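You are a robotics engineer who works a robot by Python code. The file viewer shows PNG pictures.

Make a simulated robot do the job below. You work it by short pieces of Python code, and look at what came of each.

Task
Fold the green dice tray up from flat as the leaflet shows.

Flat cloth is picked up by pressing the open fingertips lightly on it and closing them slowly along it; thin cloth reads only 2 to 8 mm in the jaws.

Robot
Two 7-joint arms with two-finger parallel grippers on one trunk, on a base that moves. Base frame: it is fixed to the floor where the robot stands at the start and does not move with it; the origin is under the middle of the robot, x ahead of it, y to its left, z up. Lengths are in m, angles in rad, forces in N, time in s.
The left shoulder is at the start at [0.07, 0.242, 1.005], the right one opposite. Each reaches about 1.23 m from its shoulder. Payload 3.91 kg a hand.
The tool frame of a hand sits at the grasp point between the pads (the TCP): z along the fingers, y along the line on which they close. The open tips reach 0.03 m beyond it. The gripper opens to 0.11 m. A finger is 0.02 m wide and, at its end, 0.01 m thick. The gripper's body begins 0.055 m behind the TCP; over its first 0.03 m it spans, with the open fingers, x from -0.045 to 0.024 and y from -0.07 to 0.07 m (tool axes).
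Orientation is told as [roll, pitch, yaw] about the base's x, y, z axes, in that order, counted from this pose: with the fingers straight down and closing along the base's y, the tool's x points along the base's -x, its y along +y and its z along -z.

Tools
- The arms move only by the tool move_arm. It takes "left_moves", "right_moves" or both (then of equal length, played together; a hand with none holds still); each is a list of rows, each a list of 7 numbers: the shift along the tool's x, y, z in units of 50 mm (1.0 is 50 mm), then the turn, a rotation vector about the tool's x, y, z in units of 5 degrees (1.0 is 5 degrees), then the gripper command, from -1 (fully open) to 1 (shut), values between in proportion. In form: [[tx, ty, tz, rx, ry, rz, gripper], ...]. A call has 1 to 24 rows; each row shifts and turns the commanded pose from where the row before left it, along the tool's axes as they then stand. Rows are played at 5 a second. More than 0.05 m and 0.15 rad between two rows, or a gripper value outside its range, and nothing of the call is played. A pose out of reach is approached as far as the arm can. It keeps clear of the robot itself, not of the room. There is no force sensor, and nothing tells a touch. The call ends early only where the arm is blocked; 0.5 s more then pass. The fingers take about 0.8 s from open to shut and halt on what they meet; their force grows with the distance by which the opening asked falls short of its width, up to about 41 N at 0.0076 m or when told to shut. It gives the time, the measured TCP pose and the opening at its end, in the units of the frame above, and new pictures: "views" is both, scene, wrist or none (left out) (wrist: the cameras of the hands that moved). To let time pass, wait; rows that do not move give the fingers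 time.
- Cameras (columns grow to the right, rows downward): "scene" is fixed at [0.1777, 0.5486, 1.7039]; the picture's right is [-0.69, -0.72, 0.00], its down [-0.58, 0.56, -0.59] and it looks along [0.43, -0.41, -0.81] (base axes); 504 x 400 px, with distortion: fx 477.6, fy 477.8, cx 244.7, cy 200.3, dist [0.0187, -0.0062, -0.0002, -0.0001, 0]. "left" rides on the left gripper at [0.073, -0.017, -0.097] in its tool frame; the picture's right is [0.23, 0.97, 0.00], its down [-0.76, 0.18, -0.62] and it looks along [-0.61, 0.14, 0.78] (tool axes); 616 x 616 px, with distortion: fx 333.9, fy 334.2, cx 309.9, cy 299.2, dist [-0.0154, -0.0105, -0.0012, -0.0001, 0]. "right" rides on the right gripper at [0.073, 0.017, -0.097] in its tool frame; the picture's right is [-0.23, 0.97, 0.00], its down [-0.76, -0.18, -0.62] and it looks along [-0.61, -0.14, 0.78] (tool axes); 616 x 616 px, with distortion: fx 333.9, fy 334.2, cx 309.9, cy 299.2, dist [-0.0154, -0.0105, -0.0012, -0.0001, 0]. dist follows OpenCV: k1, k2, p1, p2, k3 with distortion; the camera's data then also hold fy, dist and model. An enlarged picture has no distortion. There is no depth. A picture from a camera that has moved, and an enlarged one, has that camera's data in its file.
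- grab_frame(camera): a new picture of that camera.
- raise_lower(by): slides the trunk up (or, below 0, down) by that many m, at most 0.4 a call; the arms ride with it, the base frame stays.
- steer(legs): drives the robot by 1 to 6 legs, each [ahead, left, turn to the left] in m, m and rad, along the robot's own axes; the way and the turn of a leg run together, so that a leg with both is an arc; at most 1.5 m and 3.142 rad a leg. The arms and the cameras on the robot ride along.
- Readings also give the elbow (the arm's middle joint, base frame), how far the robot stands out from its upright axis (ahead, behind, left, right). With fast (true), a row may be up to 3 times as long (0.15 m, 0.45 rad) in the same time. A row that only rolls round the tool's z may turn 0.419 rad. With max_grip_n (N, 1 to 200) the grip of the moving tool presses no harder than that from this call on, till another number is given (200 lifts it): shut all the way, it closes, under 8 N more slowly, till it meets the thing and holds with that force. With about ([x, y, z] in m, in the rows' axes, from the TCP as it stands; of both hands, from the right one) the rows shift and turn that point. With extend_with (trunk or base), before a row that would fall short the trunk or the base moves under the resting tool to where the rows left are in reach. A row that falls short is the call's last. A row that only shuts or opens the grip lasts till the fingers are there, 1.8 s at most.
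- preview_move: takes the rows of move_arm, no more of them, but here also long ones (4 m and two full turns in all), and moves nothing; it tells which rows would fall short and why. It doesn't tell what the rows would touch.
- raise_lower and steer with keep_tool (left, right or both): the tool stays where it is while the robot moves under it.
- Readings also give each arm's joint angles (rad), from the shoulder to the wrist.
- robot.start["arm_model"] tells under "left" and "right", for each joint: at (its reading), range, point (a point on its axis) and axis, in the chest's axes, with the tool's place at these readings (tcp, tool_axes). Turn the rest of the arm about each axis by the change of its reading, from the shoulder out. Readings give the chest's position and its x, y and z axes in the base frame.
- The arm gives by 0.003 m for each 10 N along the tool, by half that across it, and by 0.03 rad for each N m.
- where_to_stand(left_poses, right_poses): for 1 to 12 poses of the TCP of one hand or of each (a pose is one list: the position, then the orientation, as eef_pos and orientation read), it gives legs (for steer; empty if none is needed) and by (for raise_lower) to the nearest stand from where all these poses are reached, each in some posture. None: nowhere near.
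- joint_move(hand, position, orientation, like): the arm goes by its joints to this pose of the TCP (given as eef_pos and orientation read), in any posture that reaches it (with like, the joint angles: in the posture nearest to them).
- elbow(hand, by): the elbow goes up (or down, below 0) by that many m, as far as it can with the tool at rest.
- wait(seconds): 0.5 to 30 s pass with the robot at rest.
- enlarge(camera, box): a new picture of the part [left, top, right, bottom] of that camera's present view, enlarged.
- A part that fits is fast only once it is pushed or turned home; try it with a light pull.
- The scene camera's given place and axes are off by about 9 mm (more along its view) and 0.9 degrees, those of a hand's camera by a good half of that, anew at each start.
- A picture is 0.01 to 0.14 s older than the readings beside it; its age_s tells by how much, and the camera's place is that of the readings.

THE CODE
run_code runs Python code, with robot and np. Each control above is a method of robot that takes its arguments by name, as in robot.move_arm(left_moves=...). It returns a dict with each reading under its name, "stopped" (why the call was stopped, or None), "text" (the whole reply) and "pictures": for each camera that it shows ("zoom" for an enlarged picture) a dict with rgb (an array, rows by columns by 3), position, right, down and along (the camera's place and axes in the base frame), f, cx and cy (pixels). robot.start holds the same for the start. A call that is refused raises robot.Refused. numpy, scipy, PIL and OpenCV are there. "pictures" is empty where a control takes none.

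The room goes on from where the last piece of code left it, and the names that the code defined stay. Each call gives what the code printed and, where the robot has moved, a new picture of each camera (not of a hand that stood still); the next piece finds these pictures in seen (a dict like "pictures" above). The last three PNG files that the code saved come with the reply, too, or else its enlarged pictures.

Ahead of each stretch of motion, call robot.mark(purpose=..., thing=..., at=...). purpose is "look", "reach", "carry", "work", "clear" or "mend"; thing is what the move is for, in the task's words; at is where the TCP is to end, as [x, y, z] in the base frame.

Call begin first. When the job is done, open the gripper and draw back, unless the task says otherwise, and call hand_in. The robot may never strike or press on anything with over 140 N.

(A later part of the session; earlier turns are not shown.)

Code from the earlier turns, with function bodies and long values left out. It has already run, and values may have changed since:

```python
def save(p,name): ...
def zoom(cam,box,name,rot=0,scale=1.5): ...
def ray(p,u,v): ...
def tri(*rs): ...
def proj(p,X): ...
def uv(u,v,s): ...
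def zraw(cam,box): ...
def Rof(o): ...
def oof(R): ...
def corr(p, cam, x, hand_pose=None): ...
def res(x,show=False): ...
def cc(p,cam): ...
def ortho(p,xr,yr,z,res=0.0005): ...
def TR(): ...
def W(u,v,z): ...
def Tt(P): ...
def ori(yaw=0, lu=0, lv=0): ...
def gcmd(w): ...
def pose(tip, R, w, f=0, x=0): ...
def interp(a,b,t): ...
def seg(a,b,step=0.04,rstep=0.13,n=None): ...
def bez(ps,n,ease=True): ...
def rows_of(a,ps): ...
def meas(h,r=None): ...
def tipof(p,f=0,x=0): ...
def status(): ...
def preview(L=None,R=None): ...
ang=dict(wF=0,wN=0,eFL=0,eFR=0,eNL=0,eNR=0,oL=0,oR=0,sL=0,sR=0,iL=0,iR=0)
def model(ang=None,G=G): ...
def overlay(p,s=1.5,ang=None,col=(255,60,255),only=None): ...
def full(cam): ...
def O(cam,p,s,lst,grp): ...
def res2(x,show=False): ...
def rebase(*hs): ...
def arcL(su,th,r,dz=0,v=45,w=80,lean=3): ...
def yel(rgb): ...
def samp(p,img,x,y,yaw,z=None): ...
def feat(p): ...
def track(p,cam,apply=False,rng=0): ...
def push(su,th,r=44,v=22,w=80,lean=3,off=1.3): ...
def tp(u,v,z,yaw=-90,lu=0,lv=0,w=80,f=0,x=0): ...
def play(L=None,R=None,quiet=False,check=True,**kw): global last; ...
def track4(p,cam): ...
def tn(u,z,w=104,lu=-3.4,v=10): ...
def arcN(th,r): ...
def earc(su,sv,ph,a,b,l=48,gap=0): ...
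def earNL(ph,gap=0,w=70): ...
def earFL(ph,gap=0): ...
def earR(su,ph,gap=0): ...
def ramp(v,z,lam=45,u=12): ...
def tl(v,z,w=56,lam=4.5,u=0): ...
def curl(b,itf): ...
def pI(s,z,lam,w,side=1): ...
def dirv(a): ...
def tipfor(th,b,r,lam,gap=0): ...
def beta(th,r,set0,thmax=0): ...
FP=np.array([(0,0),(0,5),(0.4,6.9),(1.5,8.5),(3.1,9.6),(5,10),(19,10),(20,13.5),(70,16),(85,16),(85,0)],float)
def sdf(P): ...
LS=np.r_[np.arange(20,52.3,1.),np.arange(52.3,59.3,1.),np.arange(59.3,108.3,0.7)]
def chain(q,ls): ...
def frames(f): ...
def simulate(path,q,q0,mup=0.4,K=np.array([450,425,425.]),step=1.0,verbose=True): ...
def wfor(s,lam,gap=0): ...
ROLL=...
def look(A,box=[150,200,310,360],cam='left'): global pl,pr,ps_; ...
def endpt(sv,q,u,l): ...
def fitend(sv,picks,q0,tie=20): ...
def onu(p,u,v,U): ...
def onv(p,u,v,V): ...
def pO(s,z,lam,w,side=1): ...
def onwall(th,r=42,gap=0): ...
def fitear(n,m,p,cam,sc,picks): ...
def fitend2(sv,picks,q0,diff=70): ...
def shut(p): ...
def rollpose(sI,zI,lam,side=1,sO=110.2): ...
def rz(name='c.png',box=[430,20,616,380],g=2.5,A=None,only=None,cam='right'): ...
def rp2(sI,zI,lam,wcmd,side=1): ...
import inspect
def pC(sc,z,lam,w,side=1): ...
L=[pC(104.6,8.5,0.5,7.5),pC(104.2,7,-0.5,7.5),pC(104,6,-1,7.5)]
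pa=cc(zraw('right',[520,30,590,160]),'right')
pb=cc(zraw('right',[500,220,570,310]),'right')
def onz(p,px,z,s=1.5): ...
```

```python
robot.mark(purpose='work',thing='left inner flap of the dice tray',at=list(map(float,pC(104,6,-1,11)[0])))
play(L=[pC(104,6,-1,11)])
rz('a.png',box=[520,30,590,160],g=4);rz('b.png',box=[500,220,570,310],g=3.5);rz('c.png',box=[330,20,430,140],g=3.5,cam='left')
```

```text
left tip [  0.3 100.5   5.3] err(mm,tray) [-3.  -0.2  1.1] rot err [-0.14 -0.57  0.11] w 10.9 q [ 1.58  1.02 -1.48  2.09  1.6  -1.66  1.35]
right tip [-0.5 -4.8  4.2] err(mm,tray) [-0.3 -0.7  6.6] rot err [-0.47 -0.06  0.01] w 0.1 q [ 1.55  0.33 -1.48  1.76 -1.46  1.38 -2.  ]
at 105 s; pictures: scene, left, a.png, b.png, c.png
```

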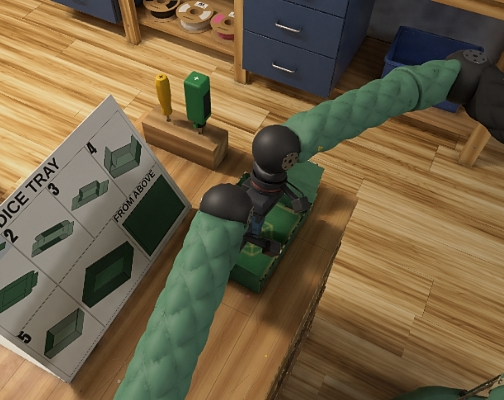

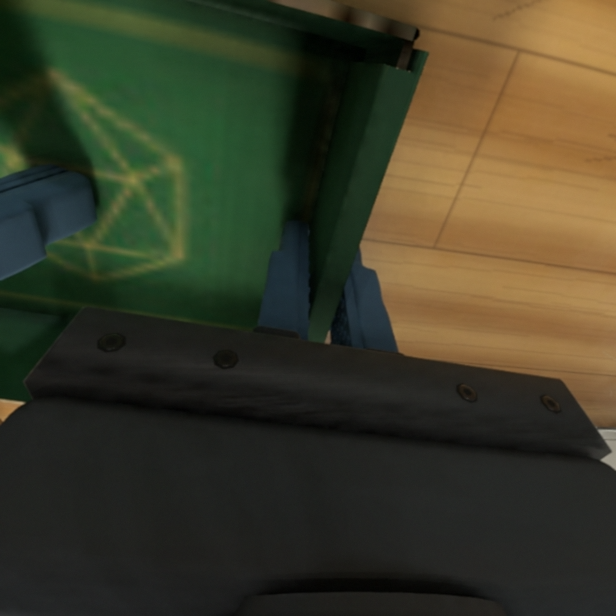

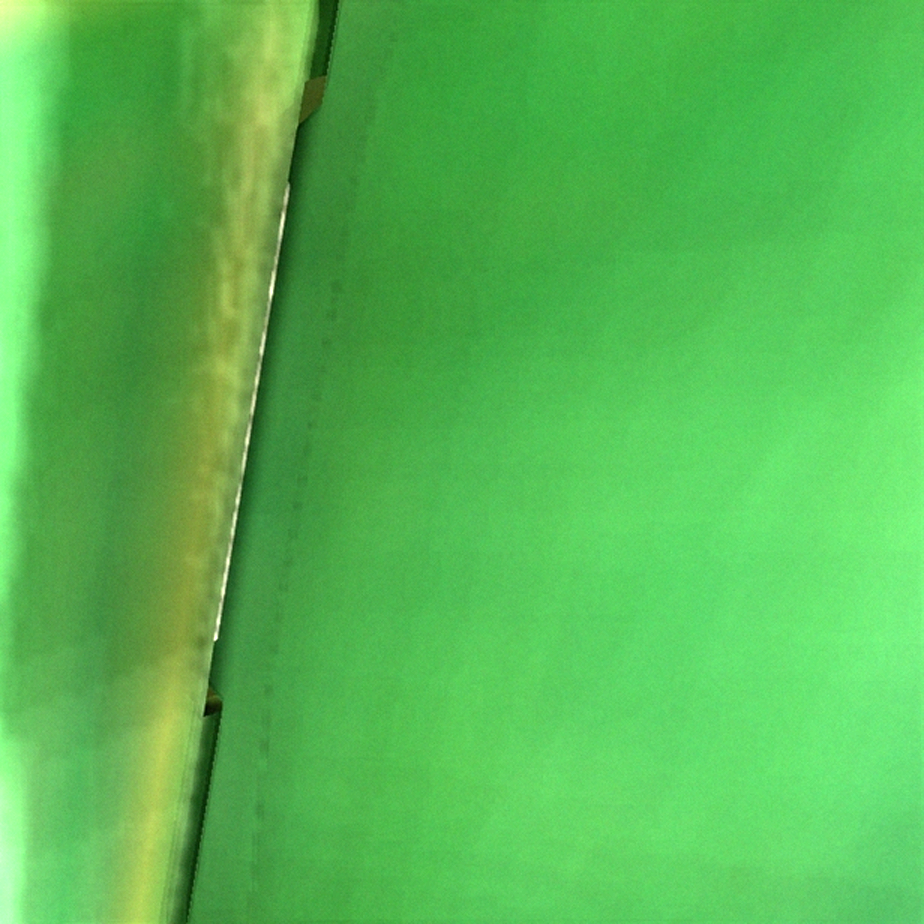

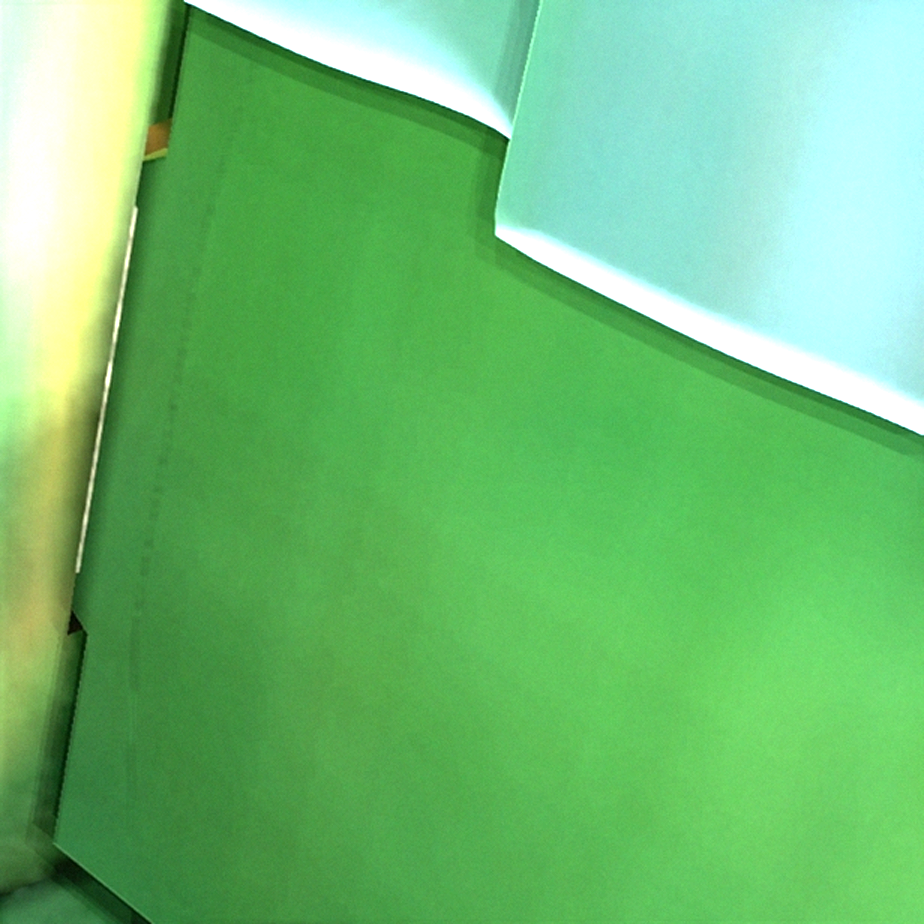

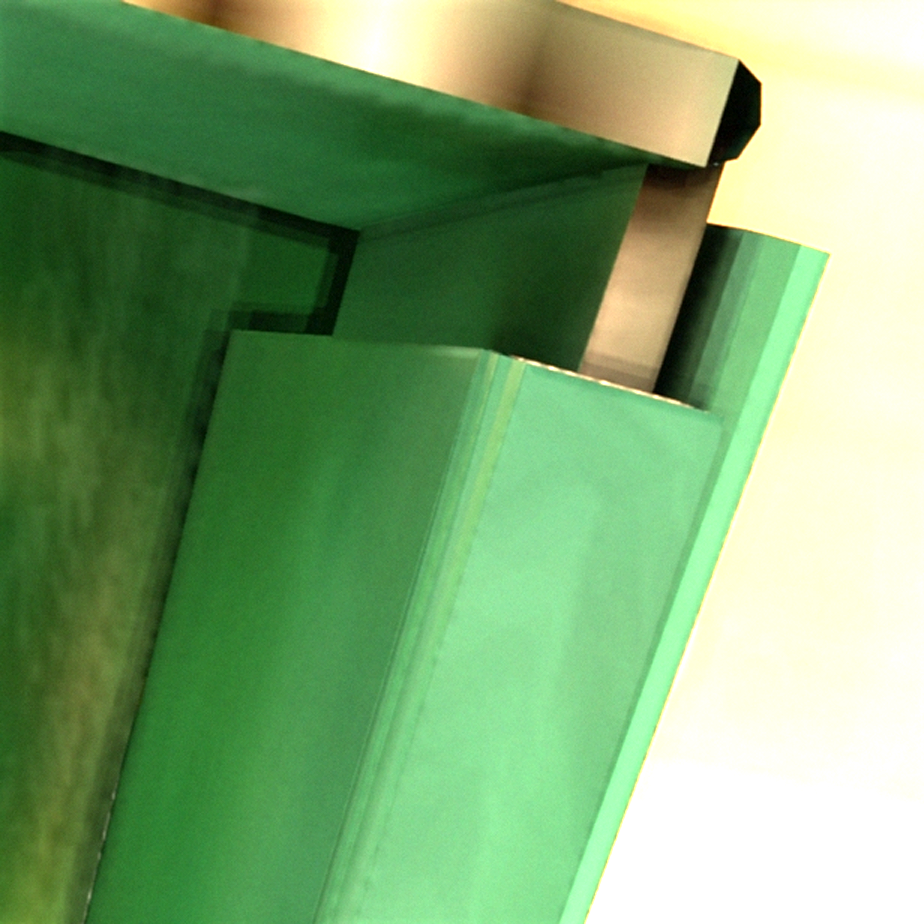

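```python
pa=cc(zraw('right',[520,30,590,160]),'right');pb=cc(zraw('right',[500,220,570,310]),'right')
for n,p,px in [('slot near corner',pa,(305,82)),('slot far corner',pa,(203,716)),('tab root near',pa,(324,102)),('tab root far',pa,(222,704)),('bead near',pa,(288,183)),('bead far',pa,(215,640)),
  ('slot near corner',pb,(148,127)),('slot far corner',pb,(67,634)),('tab root near',pb,(166,156)),('tab root far',pb,(87,631)),('bead near',pb,(135,207)),('bead far',pb,(77,572)),('flap corner',pb,(54,843))]:
    print(n,onz(p,px,3).round(1),onz(p,px,4).round(1))
rz('a.png',box=[550,35,575,65],g=5);rz('b.png',box=[515,270,545,305],g=4)
zoom('scene',[0,90,200,390],'c.png',rot=-50)
```

```text
slot near corner [-55.2  96.8   3. ] [-55.4  95.8   4. ]
slot far corner [-23.5  96.9   3. ] [-23.9  95.9   4. ]
tab root near [-54.1  98.3   3. ] [-54.2  97.3   4. ]
tab root far [-23.8  98.2   3. ] [-24.2  97.2   4. ]
bead near [-50.8  96.8   3. ] [-51.   95.8   4. ]
bead far [-27.8  96.9   3. ] [-28.2  95.9   4. ]
slot near corner [25.3 97.   3. ] [24.5 96.   4. ]
slot far corner [57.  97.2  3. ] [56.  96.1  4. ]
tab root near [27.5 98.5  3. ] [26.7 97.4  4. ]
tab root far [57.4 98.5  3. ] [56.3 97.5  4. ]
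bead near [29.9 97.   3. ] [29.1 96.   4. ]
bead far [52.8 97.2  3. ] [51.7 96.1  4. ]
flap corner [73.  98.7  3. ] [71.8 97.7  4. ]
at 105 s; pictures: a.png, b.png, c.png
```

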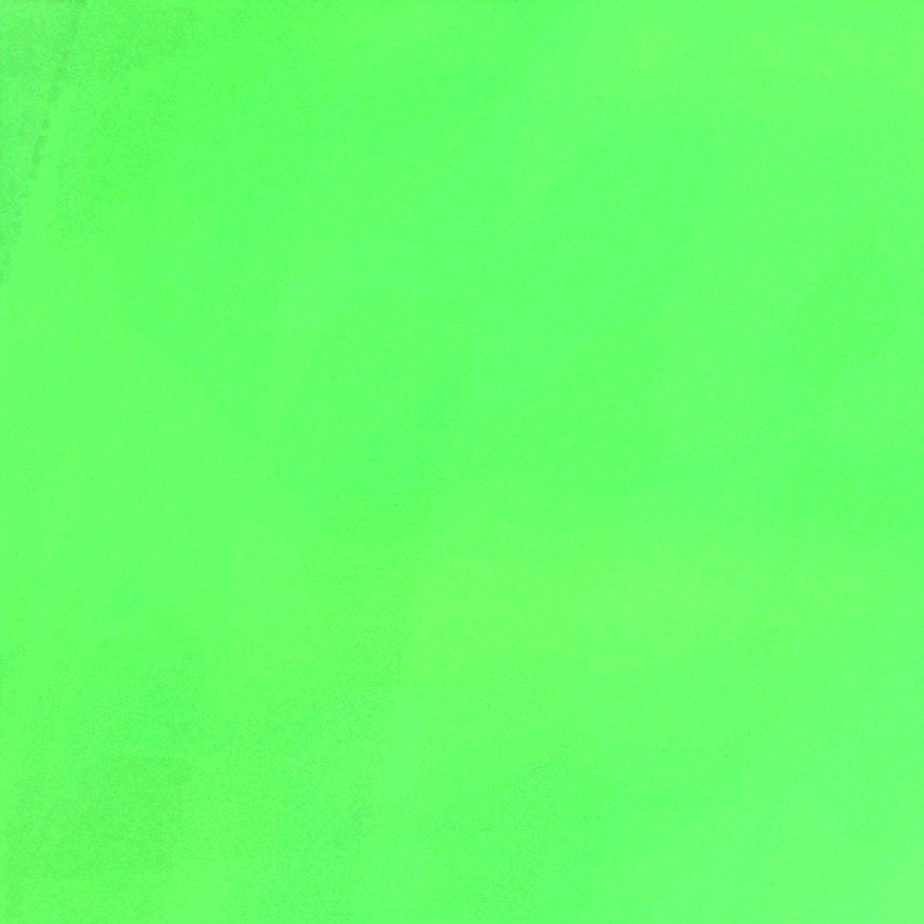

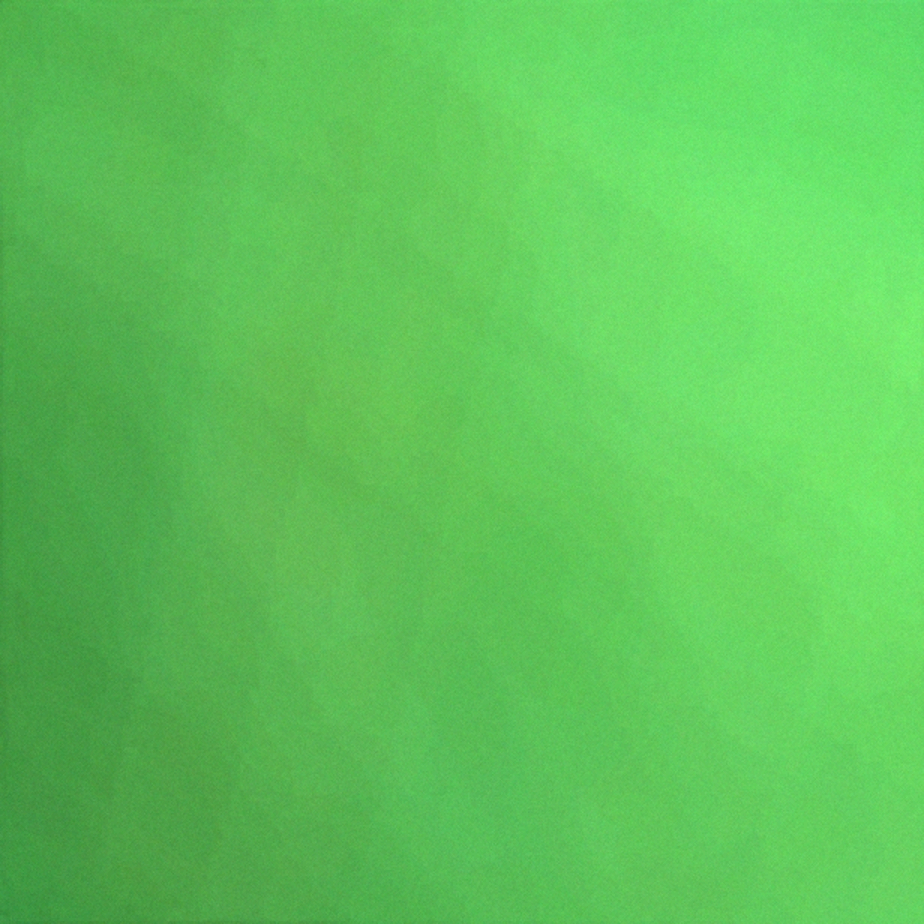

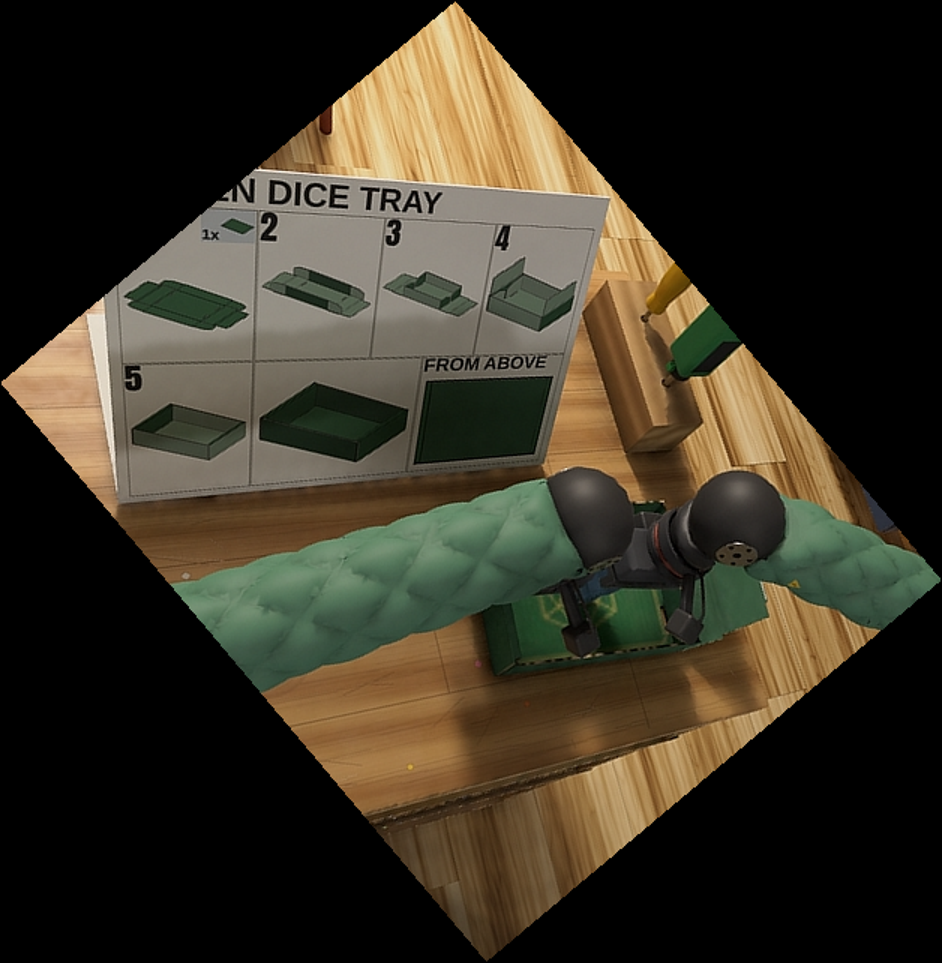

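```python
pl=full('left');pr=full('right')
track(pl,'left');track(pr,'right');track4(pl,'left');track4(pr,'right')
print(ROLL)
```

```text
left du,dv,dyaw [ 0.5  -5.2   0.23] ncc 0.97
right du,dv,dyaw [ 0.89 -1.71  0.22] ncc 0.97
left du,dv,dyaw,dz [-0.01 -4.91  0.04  1.05] ncc 0.979
right du,dv,dyaw,dz [ 1.05 -1.6   0.19 -0.46] ncc 0.975
[(115, 41, 32, 0), (115, 53, 32, 0), (110, 64, 32, 0), (100, 71, 31, 14), (87, 72, 29, np.float64(29.95587657828099)), (74, 68, 25, np.float64(41.045658585404695)), (65, 59, 20, np.float64(48.100835315911226)), (63, 49, 15, np.float64(48.86503571535592)), (66, 38, 11, np.float64(45.02727791702047)), (73, 28, 7, np.float64(37.47936550706916)), (82, 20, 3, np.float64(28.238700157141377)), (91, 15, 0, np.float64(19.200000000000003)), (97, 13, -2, np.float64(13.20804598474445)), (101.5, 12, -2, np.float64(7.70469349110093))]
at 105 s; pictures: 373_zoom.png, 374_zoom.png
```

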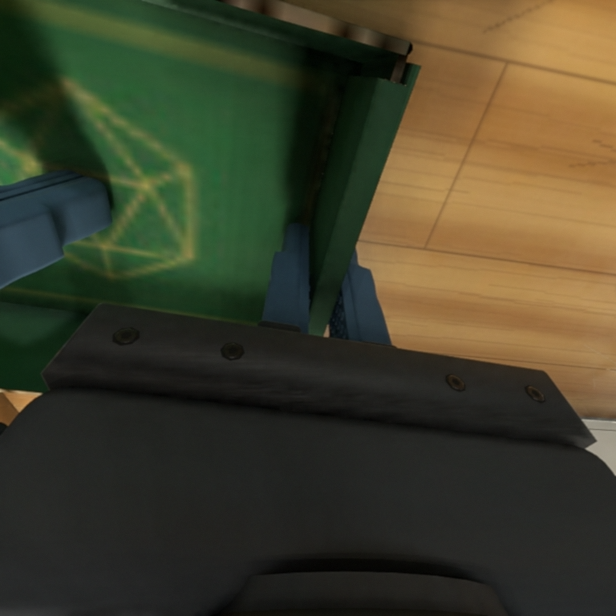

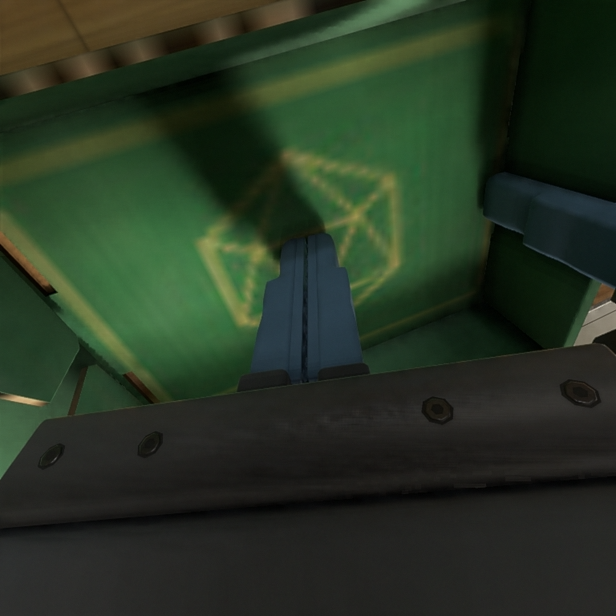

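```python
robot.mark(purpose='work',thing='rolled left end wall of the dice tray',at=list(map(float,pC(102.5,51,0,0)[0])))
L=[pC(103.7,12,-0.7,17),pC(103.5,38,0,17),pC(103.3,62,0,17),pC(103,68,0,17),pC(102.5,67,0,0),pC(102.5,62,0,0),pC(102.5,56,0,0),pC(102.5,51,0,0)]
play(L=L)
rz('a.png',box=[520,30,590,160],g=4);rz('b.png',box=[500,220,570,310],g=3.5);rz('c.png')
```

```text
left tip [ 1.5 98.  56.2] err(mm,tray) [-1.8 -1.1  7. ] rot err [-0.17 -0.52  0.22] w 0.1 q [ 1.61  1.02 -1.43  2.08  1.66 -1.71  1.35]
right tip [-0.6 -4.8  4.2] err(mm,tray) [-0.4 -0.7  6.6] rot err [-0.47 -0.17  0.01] w 0.1 q [ 1.54  0.33 -1.48  1.76 -1.46  1.38 -2.  ]
at 107 s; pictures: scene, left, a.png, b.png, c.png
```

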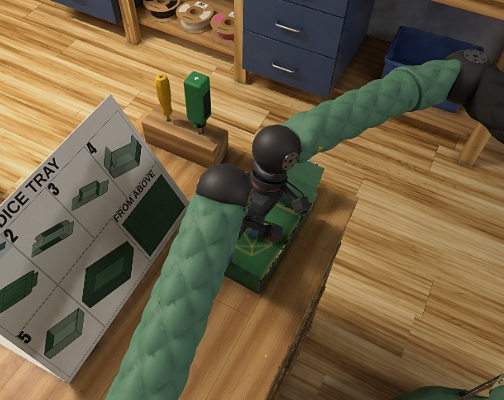

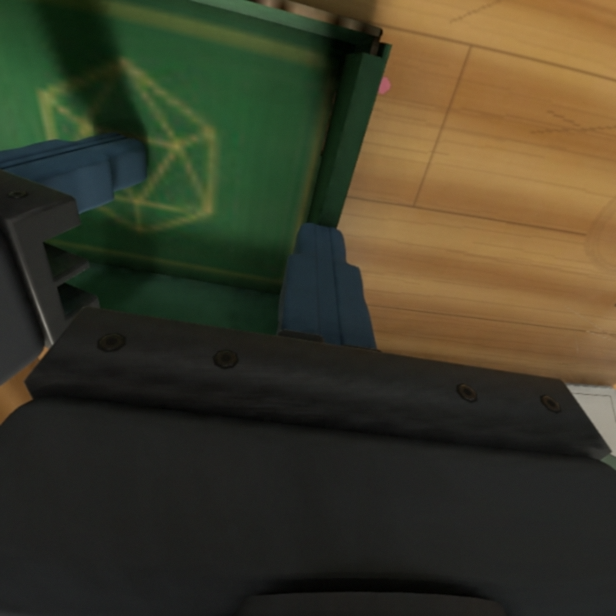

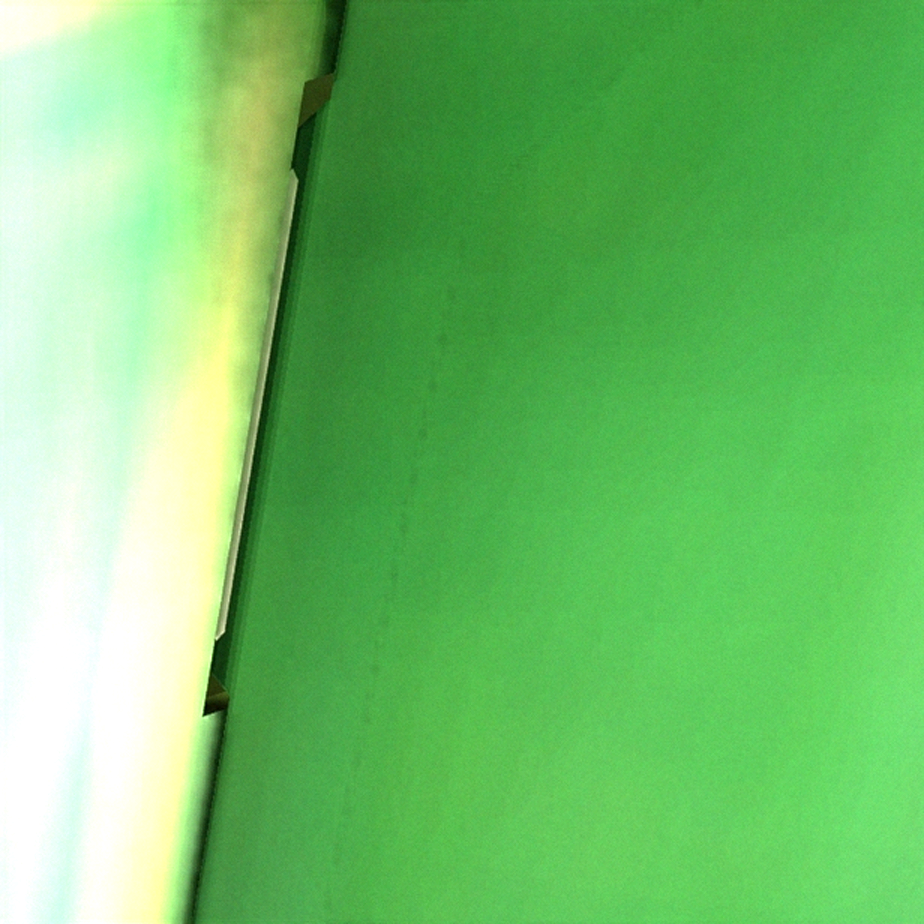

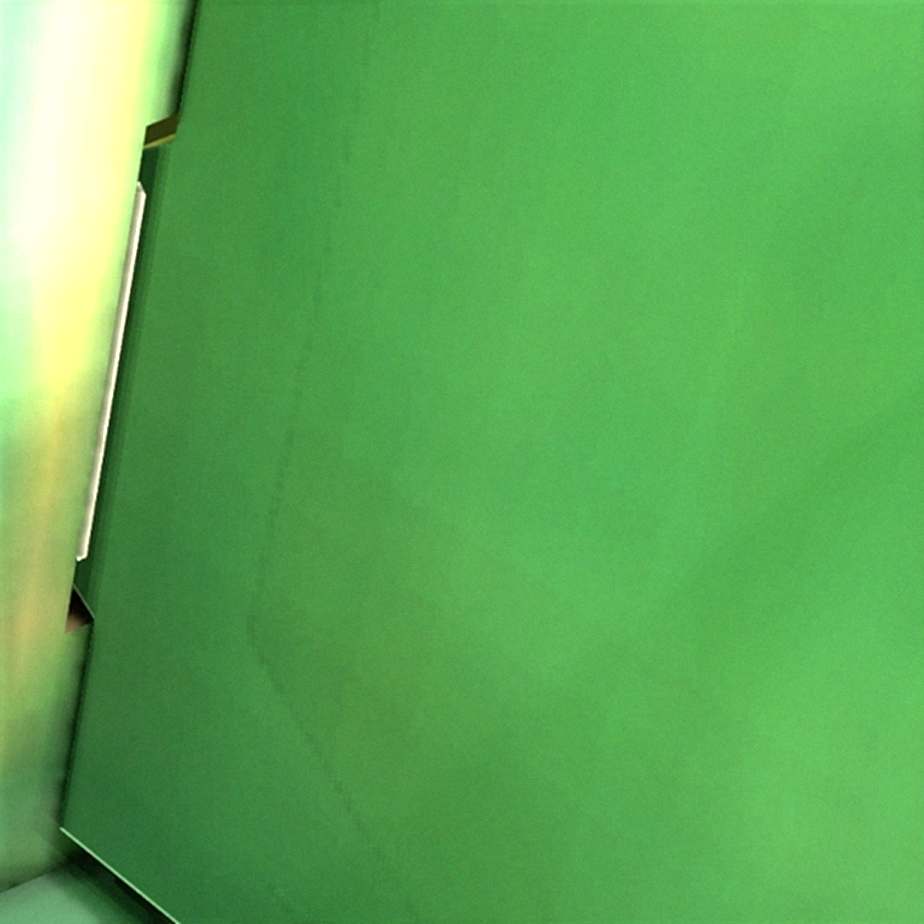

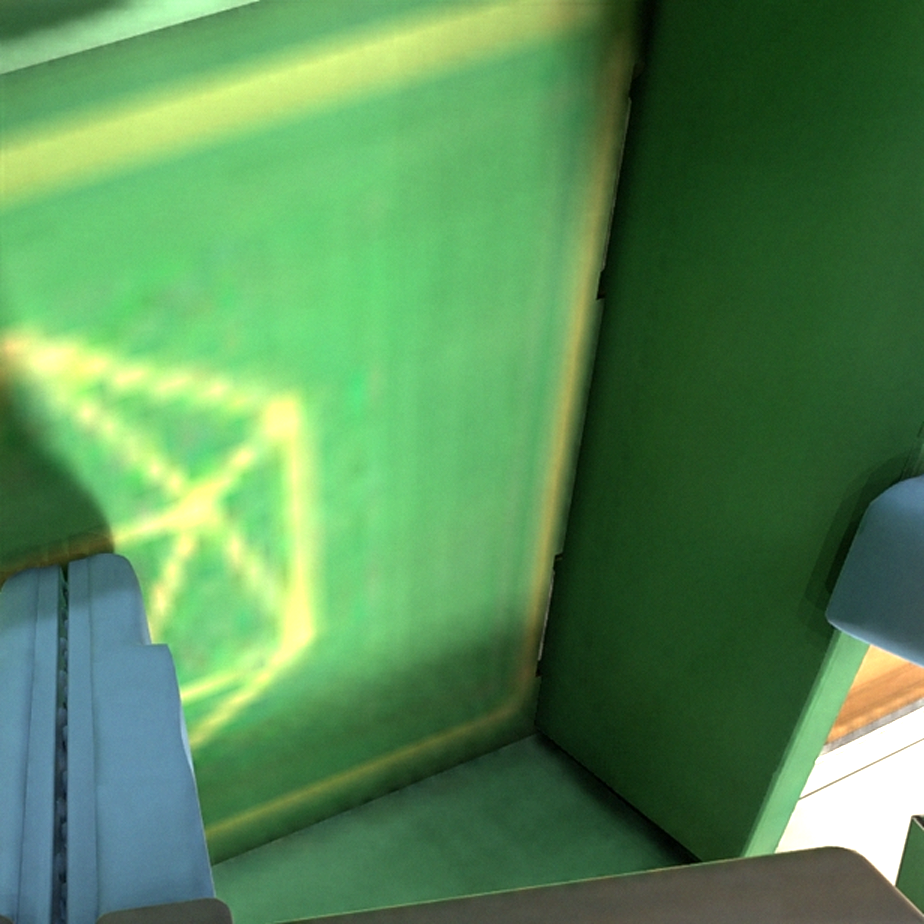

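```python
pa=cc(zraw('right',[520,30,590,160]),'right');pb=cc(zraw('right',[500,220,570,310]),'right')
for n,p,px in [('slot near corner',pa,(305,82)),('slot far corner',pa,(203,716)),('tab root near',pa,(331,97)),('tab root far',pa,(229,697)),
  ('slot near corner',pb,(147,127)),('slot far corner',pb,(66,634)),('tab root near',pb,(175,138)),('tab root far',pb,(93,617)),('flap corner',pb,(61,828))]:
    print(n,onz(p,px,3).round(1),onz(p,px,4).round(1))
track(full('right'),'right',apply=False)
look(ang,[190,120,350,300])
```

```text
slot near corner [-55.3  96.9   3. ] [-55.5  95.9   4. ]
slot far corner [-23.5  97.1   3. ] [-23.9  96.1   4. ]
tab root near [-54.3  98.9   3. ] [-54.4  97.8   4. ]
tab root far [-24.1  98.8   3. ] [-24.5  97.8   4. ]
slot near corner [25.4 97.3  3. ] [24.6 96.2  4. ]
slot far corner [57.2 97.4  3. ] [56.1 96.4  4. ]
tab root near [26.7 99.1  3. ] [25.9 98.1  4. ]
tab root far [56.7 99.1  3. ] [55.7 98.1  4. ]
flap corner [72.3 99.4  3. ] [71.1 98.3  4. ]
right du,dv,dyaw [ 0.81 -1.65  0.3 ] ncc 0.98
at 107 s; pictures: a.png, b.png, c.png
```

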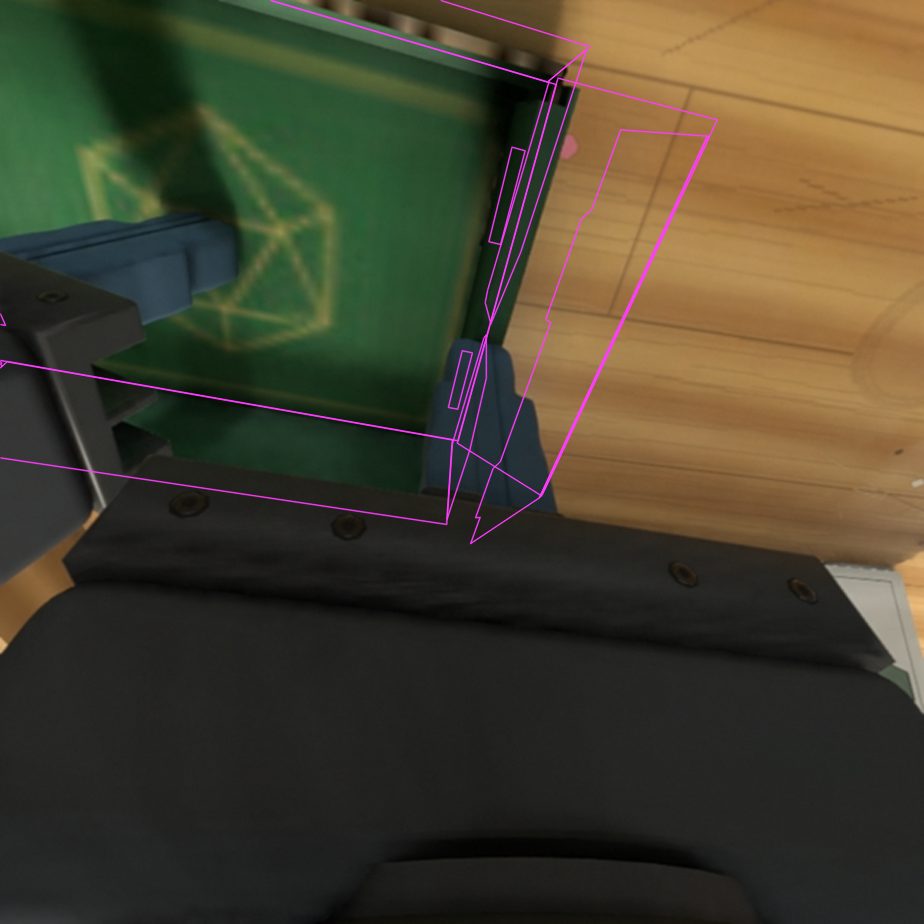

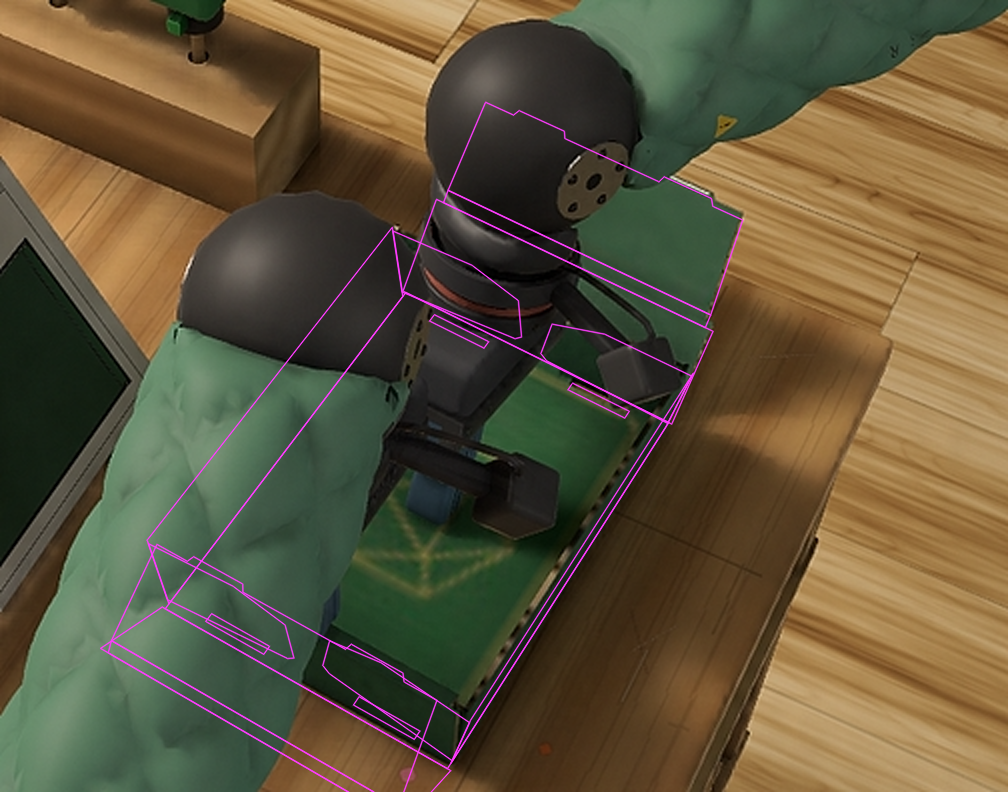

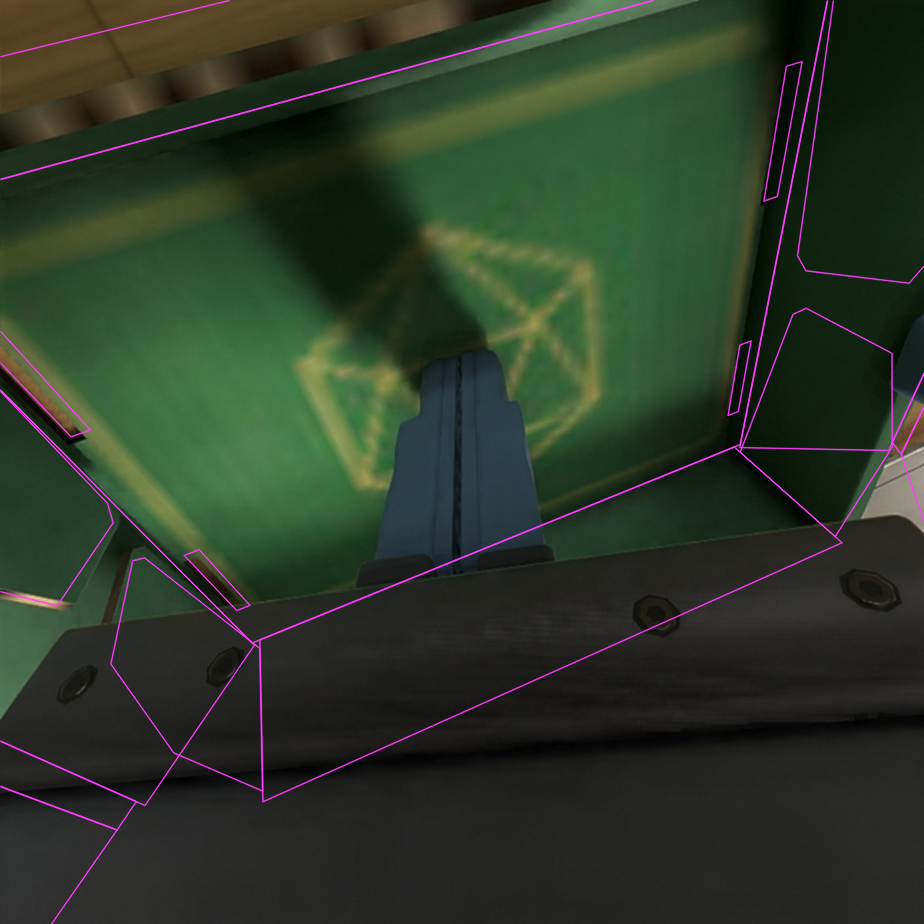

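```python
track(full('right'),'right',apply=True)
print(LS[:5],LS[-5:],len(LS))
import time;t=time.time()
path=[(146,26,42,0),(136,31,40,0),(126,36,36,0),(119,39,33,0)]+ROLL[1:]
simulate(path,[52,2,2],[52,2,2],0.5);print(time.time()-t)
```

```text
right du,dv,dyaw [ 0.83 -1.68  0.3 ] ncc 0.98
[20. 21. 22. 23. 24.] [104.8 105.5 106.2 106.9 107.6] 110
[136.  31.  40.   0.] th,b1,b2 [62.  3.  2.] psi 66 [('I', -14, '1.0N'), ('I', 2, '0.5N')]
[126.  36.  36.   0.] th,b1,b2 [76.  2.  2.] psi 80 [('I', -15, '4.5N')]
[119.  39.  33.   0.] th,b1,b2 [85.  2.  2.] psi 89 [('I', -14, '5.6N')]
[115.  53.  32.   0.] th,b1,b2 [90.  5.  2.] psi 97 [('I', -4, '0.9N'), ('I', -2, '3.7N')]
[110.  64.  32.   0.] th,b1,b2 [91. 12.  8.] psi 111 [('I', 9, '4.6N')]
[100.  71.  31.  14.] th,b1,b2 [91. 22. 16.] psi 128 [('I', 18, '5.3N')]
[87. 72. 29. 30.] th,b1,b2 [91. 33. 23.] psi 146 [('I', 26, '5.8N')]
[74. 68. 25. 41.] th,b1,b2 [91. 46. 26.] psi 163 [('I', 31, '4.2N')]
[65. 59. 20. 48.] th,b1,b2 [91. 58. 28.] psi 177 [('I', 38, '8.5N')]
[63. 49. 15. 49.] th,b1,b2 [91. 64. 34.] psi 189 [('I', 40, '13.0N')]
[66. 38. 11. 45.] th,b1,b2 [89. 70. 46.] psi 204 [('I', 41, '11.0N'), ('O', -31, '2.5N')]
[73. 28.  7. 37.] th,b1,b2 [86. 80. 54.] psi 220 [('I', 43, '7.2N'), ('O', -37, '7.2N')]
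[82. 20.  3. 28.] th,b1,b2 [87. 82. 67.] psi 236 [('I', 41, '9.6N'), ('O', -7, '6.2N')]
[91. 15.  0. 19.] th,b1,b2 [89. 86. 76.] psi 251 [('I', 40, '13.5N'), ('O', -7, '6.6N')]
[97. 13. -2. 13.] th,b1,b2 [89. 81. 88.] psi 259 [('I', 40, '18.4N'), ('O', -7, '10.2N')]
[102.  12.  -2.   8.] th,b1,b2 [89. 75. 99.] psi 263 [('I', 40, '24.6N'), ('O', -7, '15.0N')]
11.717585325241089
at 107 s; pictures: 387_zoom.png
```

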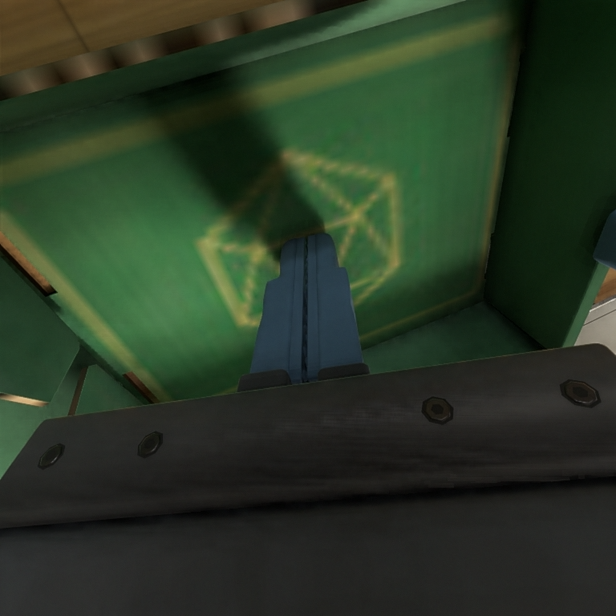

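```python
print(FP)
RAISE=[(150,25,46,0),(141,28,45,0),(133,32,42,0),(125,36,38,0),(118,40,34,0),(115,45,32,0)]
RO=[(114.5,54,31,0),(110,64,30,0),(100,71,27,16),(87,72,23,32),(74,68,18,44),(64.5,59,12,50),(61,49,6,50.5),(62,39,1.5,47.5),(65.5,30.5,0,43.5),(71,23,0,38),(78,16.5,-0.5,31),(86,12.5,-1,23.5),(93,11.5,-1,16),(99,11.5,-1,10),(104,12,0,2)]
for mu in (0.3,0.9):
    print('mu',mu);simulate(RAISE+RO,[52,2,2],[52,2,2],mu)
```

```text
[[ 0.   0. ]
 [ 0.   5. ]
 [ 0.4  6.9]
 [ 1.5  8.5]
 [ 3.1  9.6]
 [ 5.  10. ]
 [19.  10. ]
 [20.  13.5]
 [70.  16. ]
 [85.  16. ]
 [85.   0. ]]
mu 0.3
[141.  28.  45.   0.] th,b1,b2 [55.  2.  2.] psi 59 [('I', 3, '0.3N')]
[133.  32.  42.   0.] th,b1,b2 [65.  2.  2.] psi 69 [('I', -15, '2.3N')]
[125.  36.  38.   0.] th,b1,b2 [77.  2.  2.] psi 81 [('I', -15, '4.5N')]
[118.  40.  34.   0.] th,b1,b2 [87.  2.  2.] psi 91 [('I', -13, '5.8N')]
[115.  45.  32.   0.] th,b1,b2 [91.  2.  2.] psi 95 [('I', -8, '5.6N')]
[114.  54.  31.   0.] th,b1,b2 [91.  6.  2.] psi 98 [('I', -1, '4.6N')]
[110.  64.  30.   0.] th,b1,b2 [91. 13.  8.] psi 111 [('I', 9, '5.1N')]
[100.  71.  27.  16.] th,b1,b2 [91. 22. 16.] psi 129 [('I', 18, '6.2N')]
[87. 72. 23. 32.] th,b1,b2 [91. 33. 23.] psi 147 [('I', 26, '6.2N')]
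[74. 68. 18. 44.] th,b1,b2 [91. 47. 25.] psi 163 [('I', 31, '5.6N')]
[64. 59. 12. 50.] th,b1,b2 [91. 59. 28.] psi 178 [('I', 38, '6.0N')]
[61. 49.  6. 50.] th,b1,b2 [90. 64. 37.] psi 191 [('I', 43, '5.1N')]
[62. 39.  2. 48.] th,b1,b2 [90. 68. 44.] psi 201 [('I', 44, '12.4N'), ('O', -22, '3.0N')]
[66. 30.  0. 44.] th,b1,b2 [91. 73. 49.] psi 212 [('I', 45, '13.8N'), ('O', -30, '4.5N')]
[71. 23.  0. 38.] th,b1,b2 [90. 78. 56.] psi 224 [('I', 45, '12.1N'), ('O', -37, '5.6N')]
[78. 16. -0. 31.] th,b1,b2 [90. 82. 65.] psi 237 [('I', 44, '10.9N'), ('O', -7, '5.3N')]
[86. 12. -1. 24.] th,b1,b2 [90. 83. 76.] psi 249 [('I', 44, '9.7N'), ('O', -7, '6.1N')]
[93. 12. -1. 16.] th,b1,b2 [90. 78. 91.] psi 258 [('I', 44, '8.0N'), ('O', -7, '9.2N')]
[99. 12. -1. 10.] th,b1,b2 [90. 74. 99.] psi 263 [('I', 42, '17.0N'), ('O', -7, '11.8N')]
[104.  12.   0.   2.] th,b1,b2 [ 90.  73. 107.] psi 270 [('I', 41, '17.4N'), ('O', -7, '21.0N'), ('O', -3, '1.9N')]
mu 0.9
[141.  28.  45.   0.] th,b1,b2 [55.  2.  2.] psi 59 [('I', 3, '0.3N')]
[133.  32.  42.   0.] th,b1,b2 [65.  2.  2.] psi 69 [('I', -15, '2.3N')]
[125.  36.  38.   0.] th,b1,b2 [77.  2.  2.] psi 81 [('I', -15, '4.6N')]
[118.  40.  34.   0.] th,b1,b2 [87.  2.  2.] psi 91 [('I', -13, '5.5N')]
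[115.  45.  32.   0.] th,b1,b2 [91.  2.  2.] psi 95 [('I', -8, '5.5N')]
[114.  54.  31.   0.] th,b1,b2 [91.  6.  2.] psi 98 [('I', -1, '4.5N')]
[110.  64.  30.   0.] th,b1,b2 [91. 13.  8.] psi 111 [('I', 9, '5.2N')]
[100.  71.  27.  16.] th,b1,b2 [91. 22. 16.] psi 129 [('I', 18, '6.6N')]
[87. 72. 23. 32.] th,b1,b2 [91. 34. 22.] psi 147 [('I', 26, '6.2N')]
[74. 68. 18. 44.] th,b1,b2 [91. 47. 25.] psi 163 [('I', 31, '5.6N')]
[64. 59. 12. 50.] th,b1,b2 [91. 60. 27.] psi 178 [('I', 38, '6.1N')]
[61. 49.  6. 50.] th,b1,b2 [90. 66. 35.] psi 191 [('I', 43, '5.1N')]
[62. 39.  2. 48.] th,b1,b2 [90. 69. 43.] psi 202 [('I', 44, '10.6N'), ('O', -22, '4.0N')]
[66. 30.  0. 44.] th,b1,b2 [90. 73. 50.] psi 214 [('I', 45, '9.6N'), ('O', -30, '5.4N')]
[71. 23.  0. 38.] th,b1,b2 [90. 76. 59.] psi 224 [('I', 45, '11.5N'), ('O', -7, '7.8N')]
[78. 16. -0. 31.] th,b1,b2 [90. 77. 70.] psi 237 [('I', 46, '10.0N'), ('O', -7, '6.4N')]
[86. 12. -1. 24.] th,b1,b2 [90. 81. 77.] psi 248 [('I', 44, '11.5N'), ('O', -7, '6.2N')]
[93. 12. -1. 16.] th,b1,b2 [90. 81. 86.] psi 257 [('I', 43, '12.9N'), ('O', -7, '8.1N')]
[99. 12. -1. 10.] th,b1,b2 [90. 74. 99.] psi 263 [('I', 42, '17.0N'), ('O', -7, '11.8N')]
[104.  12.   0.   2.] th,b1,b2 [ 90.  74. 106.] psi 270 [('I', 0, '17.6N'), ('O', -7, '21.0N'), ('O', -3, '1.8N')]
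at 107 s; pictures: none, as the robot has not moved
```

```python
def hl(v,z,lam): return tp(2,v,z,yaw=0,lv=lam,w=0)
def hr(s,z,lam,w=0): return pI(s,z,lam,w,-1)
L=[hl(100,62,1),hl(96,70,2),hl(86,73,4),hl(68,71,7.5),hl(46,60,11),hl(25,42,15),hl(10,23,17),hl(3,10,18),hl(1,3,18),hl(1,-1,18),hl(1,-3,18)]
R=[tp(0,-4,10,yaw=0,lv=-18,w=0),hr(10,36,19),hr(28,68,22),hr(57,97,26),hr(96,117,30),hr(138,125,35),hr(177,120,40),hr(199,100,43),hr(195,76,45),hr(176,53,46),hr(158,34,46),hr(150,27,46)]
robot.mark(purpose='reach',thing='right end wall of the dice tray',at=list(map(float,R[-1][0])))
play(L=L,R=R)
ang.update(wF=89,wN=89,oL=90,sL=90,iL=90)
look(ang,[190,120,350,300])
```

```text
left tip [2.6 0.5 3.4] err(mm,tray) [ 0.2 -0.6  6.4] rot err [ 0.07 -0.63  0.5 ] w 0.1 q [ 1.48  0.96 -1.41  2.08  1.6  -1.36  1.4 ]
right tip [   1.7 -150.4   25. ] err(mm,tray) [-0.3 -0.3 -1.9] rot err [-0.28 -0.06  0.04] w 0.1 q [ 1.3   0.64 -1.23  1.79 -1.19  1.21 -2.38]
at 110 s; pictures: scene, right, left, a.png, b.png, c.png
```

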